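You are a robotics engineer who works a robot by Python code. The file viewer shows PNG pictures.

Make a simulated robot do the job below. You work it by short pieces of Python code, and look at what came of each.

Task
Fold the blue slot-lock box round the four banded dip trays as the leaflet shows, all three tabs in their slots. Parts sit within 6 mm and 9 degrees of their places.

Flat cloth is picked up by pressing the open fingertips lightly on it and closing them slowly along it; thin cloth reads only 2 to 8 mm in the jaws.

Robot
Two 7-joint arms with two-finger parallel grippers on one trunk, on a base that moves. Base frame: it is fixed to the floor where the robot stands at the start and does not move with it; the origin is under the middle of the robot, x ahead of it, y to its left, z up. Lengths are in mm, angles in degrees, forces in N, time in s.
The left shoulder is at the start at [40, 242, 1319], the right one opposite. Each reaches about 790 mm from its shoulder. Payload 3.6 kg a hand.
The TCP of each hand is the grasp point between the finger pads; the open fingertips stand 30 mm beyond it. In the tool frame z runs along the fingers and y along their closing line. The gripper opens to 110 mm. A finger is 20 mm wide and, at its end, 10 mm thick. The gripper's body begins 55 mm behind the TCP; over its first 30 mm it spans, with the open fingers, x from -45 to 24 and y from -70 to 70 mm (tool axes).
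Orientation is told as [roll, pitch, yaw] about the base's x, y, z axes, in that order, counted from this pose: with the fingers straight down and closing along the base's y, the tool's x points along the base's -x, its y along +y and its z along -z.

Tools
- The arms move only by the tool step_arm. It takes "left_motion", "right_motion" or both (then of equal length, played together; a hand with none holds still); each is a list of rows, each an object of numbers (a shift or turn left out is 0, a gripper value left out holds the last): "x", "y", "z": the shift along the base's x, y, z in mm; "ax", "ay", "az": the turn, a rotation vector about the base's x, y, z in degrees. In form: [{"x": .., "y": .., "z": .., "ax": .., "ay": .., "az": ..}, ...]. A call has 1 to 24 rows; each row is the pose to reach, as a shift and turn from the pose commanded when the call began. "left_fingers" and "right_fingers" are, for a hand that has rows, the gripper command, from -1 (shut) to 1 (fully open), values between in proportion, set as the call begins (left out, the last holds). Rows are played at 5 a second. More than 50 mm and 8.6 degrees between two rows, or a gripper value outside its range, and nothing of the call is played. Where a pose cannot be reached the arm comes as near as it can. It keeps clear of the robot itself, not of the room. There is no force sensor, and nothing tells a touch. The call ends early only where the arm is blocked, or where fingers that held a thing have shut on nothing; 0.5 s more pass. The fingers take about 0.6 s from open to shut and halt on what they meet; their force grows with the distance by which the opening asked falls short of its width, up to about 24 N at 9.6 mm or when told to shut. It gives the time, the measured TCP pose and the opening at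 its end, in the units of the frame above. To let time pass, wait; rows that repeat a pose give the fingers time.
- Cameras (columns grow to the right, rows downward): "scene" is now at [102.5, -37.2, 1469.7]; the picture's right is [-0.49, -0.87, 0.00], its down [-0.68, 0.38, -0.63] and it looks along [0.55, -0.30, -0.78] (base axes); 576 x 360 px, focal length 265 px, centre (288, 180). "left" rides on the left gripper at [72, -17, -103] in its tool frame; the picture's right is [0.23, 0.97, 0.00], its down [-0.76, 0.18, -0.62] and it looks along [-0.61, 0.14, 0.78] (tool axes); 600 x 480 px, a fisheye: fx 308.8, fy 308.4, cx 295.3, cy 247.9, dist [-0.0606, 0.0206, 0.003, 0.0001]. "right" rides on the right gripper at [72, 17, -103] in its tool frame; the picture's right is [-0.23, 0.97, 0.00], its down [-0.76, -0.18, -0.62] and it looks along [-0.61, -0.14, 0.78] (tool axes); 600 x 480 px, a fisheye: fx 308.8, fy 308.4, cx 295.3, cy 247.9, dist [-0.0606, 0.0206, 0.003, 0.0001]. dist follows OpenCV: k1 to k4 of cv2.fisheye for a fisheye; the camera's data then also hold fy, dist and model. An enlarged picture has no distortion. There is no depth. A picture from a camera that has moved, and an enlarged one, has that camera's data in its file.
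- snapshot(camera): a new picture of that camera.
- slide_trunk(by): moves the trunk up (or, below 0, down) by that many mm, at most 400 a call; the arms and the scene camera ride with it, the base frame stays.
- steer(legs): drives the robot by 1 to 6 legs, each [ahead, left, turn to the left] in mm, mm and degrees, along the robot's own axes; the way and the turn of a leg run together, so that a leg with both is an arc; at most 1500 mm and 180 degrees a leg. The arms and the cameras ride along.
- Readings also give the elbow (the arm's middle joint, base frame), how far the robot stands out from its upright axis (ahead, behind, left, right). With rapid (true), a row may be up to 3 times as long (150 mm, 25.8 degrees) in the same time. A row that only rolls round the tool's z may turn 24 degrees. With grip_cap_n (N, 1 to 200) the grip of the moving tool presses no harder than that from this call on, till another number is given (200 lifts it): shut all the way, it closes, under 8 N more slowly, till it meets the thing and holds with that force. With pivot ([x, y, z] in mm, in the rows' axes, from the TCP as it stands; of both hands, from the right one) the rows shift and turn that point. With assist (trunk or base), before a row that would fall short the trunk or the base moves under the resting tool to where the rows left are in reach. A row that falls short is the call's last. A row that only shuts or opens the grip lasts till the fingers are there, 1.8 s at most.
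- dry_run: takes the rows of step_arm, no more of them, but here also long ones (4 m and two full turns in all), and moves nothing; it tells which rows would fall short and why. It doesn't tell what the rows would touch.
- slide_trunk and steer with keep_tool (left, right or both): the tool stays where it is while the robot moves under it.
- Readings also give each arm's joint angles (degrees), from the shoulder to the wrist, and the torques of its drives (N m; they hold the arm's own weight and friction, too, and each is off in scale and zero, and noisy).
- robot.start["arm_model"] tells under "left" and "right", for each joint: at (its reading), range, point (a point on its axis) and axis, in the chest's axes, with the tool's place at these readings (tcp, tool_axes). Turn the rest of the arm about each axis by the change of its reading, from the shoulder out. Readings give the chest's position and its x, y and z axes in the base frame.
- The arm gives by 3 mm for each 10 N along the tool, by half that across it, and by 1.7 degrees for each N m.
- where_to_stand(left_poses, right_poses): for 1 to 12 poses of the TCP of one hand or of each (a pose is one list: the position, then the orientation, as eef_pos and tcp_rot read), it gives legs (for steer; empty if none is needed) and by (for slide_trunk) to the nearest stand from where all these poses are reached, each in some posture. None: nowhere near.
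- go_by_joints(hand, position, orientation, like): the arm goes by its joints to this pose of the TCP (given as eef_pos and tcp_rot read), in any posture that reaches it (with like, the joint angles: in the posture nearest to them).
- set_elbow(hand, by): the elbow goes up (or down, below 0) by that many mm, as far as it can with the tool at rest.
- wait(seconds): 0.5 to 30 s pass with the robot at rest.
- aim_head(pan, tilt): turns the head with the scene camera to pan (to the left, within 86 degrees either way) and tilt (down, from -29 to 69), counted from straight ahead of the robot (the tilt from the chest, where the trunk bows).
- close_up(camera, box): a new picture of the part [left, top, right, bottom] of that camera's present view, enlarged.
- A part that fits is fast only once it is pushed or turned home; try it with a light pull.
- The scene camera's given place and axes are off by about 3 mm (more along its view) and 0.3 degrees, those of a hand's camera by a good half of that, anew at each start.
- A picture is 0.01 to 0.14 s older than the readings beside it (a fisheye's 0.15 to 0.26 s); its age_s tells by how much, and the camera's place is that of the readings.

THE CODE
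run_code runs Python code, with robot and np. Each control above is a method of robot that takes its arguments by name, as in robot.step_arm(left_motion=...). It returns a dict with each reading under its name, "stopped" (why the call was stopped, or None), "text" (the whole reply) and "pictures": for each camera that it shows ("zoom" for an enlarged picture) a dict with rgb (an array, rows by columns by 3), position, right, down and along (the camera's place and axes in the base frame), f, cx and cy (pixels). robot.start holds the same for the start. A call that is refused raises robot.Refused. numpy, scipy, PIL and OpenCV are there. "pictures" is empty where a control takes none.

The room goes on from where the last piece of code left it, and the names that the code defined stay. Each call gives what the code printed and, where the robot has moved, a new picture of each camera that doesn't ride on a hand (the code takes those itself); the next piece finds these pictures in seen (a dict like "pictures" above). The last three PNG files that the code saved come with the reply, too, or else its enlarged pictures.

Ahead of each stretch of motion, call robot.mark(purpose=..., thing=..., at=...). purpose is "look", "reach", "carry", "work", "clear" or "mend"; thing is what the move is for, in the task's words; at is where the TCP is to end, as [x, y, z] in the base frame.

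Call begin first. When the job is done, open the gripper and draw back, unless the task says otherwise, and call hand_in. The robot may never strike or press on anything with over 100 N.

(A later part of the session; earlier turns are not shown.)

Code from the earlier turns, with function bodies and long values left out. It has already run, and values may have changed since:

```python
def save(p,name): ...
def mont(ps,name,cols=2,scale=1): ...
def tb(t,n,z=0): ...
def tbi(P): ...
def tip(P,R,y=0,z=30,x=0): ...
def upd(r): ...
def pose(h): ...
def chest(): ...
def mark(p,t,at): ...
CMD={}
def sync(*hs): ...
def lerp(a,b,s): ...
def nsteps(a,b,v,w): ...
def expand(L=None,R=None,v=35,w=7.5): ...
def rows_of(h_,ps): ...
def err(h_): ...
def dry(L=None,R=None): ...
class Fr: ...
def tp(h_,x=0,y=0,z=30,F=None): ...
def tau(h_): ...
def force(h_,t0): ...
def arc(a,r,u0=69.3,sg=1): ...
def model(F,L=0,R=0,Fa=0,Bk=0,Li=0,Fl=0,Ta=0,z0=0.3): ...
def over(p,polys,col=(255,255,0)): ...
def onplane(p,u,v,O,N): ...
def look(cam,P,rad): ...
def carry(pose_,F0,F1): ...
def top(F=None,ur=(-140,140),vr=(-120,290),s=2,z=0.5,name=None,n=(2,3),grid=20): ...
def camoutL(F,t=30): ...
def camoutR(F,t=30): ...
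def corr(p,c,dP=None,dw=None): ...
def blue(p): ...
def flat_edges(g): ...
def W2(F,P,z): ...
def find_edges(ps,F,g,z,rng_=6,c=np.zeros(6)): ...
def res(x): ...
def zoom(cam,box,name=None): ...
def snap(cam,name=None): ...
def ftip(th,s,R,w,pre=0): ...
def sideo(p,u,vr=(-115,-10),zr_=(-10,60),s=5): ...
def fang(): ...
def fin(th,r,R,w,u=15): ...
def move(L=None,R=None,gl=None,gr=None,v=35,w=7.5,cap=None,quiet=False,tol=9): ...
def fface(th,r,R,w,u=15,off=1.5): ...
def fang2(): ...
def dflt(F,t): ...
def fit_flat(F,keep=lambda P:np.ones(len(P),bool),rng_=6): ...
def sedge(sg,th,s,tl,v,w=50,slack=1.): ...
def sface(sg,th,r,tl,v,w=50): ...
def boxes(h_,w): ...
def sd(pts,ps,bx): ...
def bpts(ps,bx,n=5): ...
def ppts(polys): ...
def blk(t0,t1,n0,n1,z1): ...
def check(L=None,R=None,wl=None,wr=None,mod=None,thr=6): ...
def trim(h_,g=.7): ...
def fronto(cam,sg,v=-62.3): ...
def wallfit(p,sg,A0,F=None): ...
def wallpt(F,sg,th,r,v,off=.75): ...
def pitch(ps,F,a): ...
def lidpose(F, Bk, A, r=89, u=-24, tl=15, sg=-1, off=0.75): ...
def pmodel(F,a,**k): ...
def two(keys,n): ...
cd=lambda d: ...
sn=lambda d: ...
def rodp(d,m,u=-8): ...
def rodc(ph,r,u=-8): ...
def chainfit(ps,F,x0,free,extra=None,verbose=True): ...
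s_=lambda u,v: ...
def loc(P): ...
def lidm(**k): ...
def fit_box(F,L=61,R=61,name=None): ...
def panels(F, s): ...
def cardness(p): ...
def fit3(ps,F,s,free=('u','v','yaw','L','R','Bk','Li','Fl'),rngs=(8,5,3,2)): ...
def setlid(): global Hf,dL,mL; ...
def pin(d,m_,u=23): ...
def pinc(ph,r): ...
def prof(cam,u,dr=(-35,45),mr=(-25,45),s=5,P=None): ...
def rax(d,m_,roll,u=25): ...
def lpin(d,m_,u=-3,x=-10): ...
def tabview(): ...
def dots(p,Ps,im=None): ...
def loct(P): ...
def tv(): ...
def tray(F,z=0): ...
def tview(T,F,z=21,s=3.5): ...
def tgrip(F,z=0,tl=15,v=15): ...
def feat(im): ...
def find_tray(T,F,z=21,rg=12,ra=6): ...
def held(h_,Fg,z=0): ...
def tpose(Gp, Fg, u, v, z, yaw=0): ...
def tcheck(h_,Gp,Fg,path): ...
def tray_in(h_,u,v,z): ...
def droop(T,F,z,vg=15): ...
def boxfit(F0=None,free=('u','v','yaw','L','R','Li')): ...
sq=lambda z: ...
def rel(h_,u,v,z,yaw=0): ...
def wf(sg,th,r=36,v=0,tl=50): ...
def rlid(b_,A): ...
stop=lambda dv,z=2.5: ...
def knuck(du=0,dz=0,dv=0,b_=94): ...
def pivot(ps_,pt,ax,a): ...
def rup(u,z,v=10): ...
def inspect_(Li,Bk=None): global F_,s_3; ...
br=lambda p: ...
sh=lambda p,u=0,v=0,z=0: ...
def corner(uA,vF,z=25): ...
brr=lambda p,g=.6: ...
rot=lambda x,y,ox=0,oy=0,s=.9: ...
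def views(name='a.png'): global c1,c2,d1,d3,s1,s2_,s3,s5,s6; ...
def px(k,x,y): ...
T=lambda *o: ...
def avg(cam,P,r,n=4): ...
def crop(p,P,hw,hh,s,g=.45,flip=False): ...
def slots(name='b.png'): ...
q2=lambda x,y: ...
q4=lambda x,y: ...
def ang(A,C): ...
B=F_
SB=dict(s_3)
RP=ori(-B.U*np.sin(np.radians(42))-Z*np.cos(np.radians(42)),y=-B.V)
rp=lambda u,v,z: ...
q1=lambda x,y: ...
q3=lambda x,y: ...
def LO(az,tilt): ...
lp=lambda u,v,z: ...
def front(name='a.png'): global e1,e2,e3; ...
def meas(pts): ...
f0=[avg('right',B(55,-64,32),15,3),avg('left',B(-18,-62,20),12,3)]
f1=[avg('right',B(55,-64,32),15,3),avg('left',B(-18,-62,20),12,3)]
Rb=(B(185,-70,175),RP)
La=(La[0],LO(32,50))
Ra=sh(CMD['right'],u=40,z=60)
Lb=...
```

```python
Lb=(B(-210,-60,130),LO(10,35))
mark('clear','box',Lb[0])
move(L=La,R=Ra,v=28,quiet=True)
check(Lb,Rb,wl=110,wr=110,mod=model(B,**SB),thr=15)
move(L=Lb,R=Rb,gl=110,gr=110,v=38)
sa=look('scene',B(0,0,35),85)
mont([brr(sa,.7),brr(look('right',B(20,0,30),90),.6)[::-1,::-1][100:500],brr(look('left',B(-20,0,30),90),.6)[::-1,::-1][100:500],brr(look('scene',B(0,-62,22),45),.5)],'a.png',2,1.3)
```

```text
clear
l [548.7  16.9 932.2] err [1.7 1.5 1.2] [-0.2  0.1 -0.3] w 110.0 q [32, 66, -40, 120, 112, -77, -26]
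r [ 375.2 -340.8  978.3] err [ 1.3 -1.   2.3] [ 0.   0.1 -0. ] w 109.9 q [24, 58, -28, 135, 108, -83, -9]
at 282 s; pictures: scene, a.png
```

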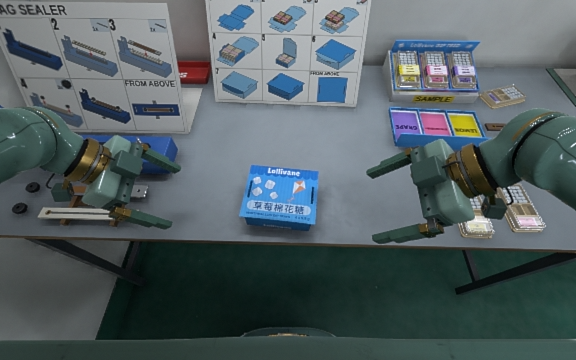

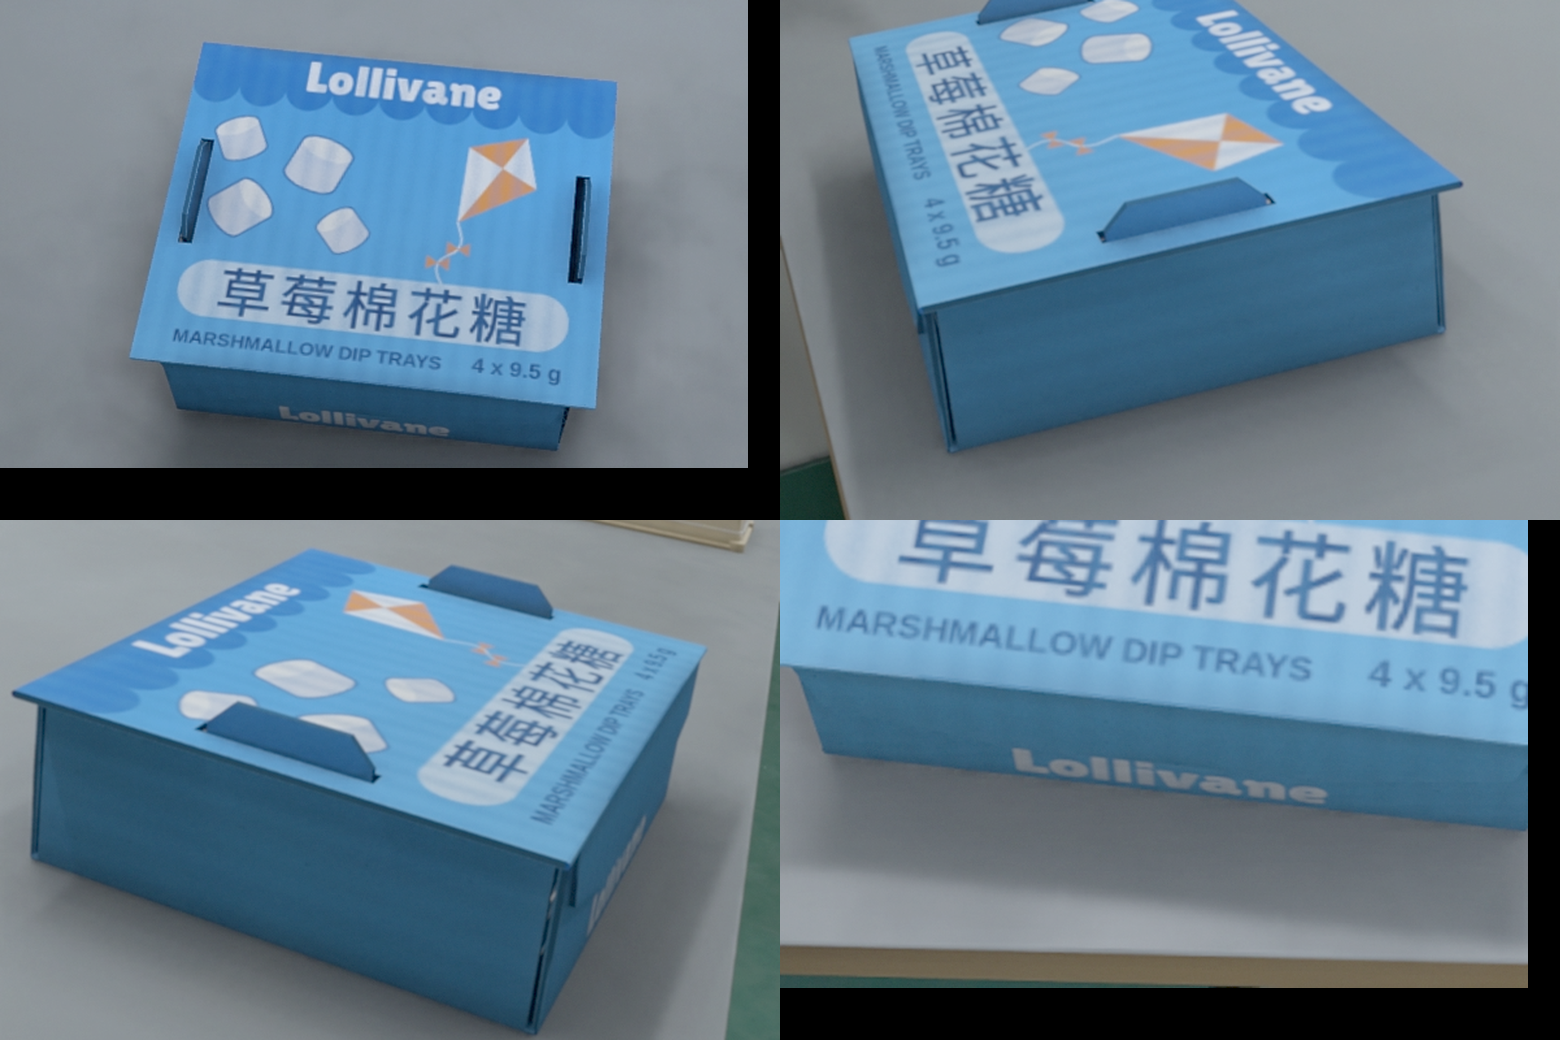

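Request:
hand_in()

```text
Handed in.
```

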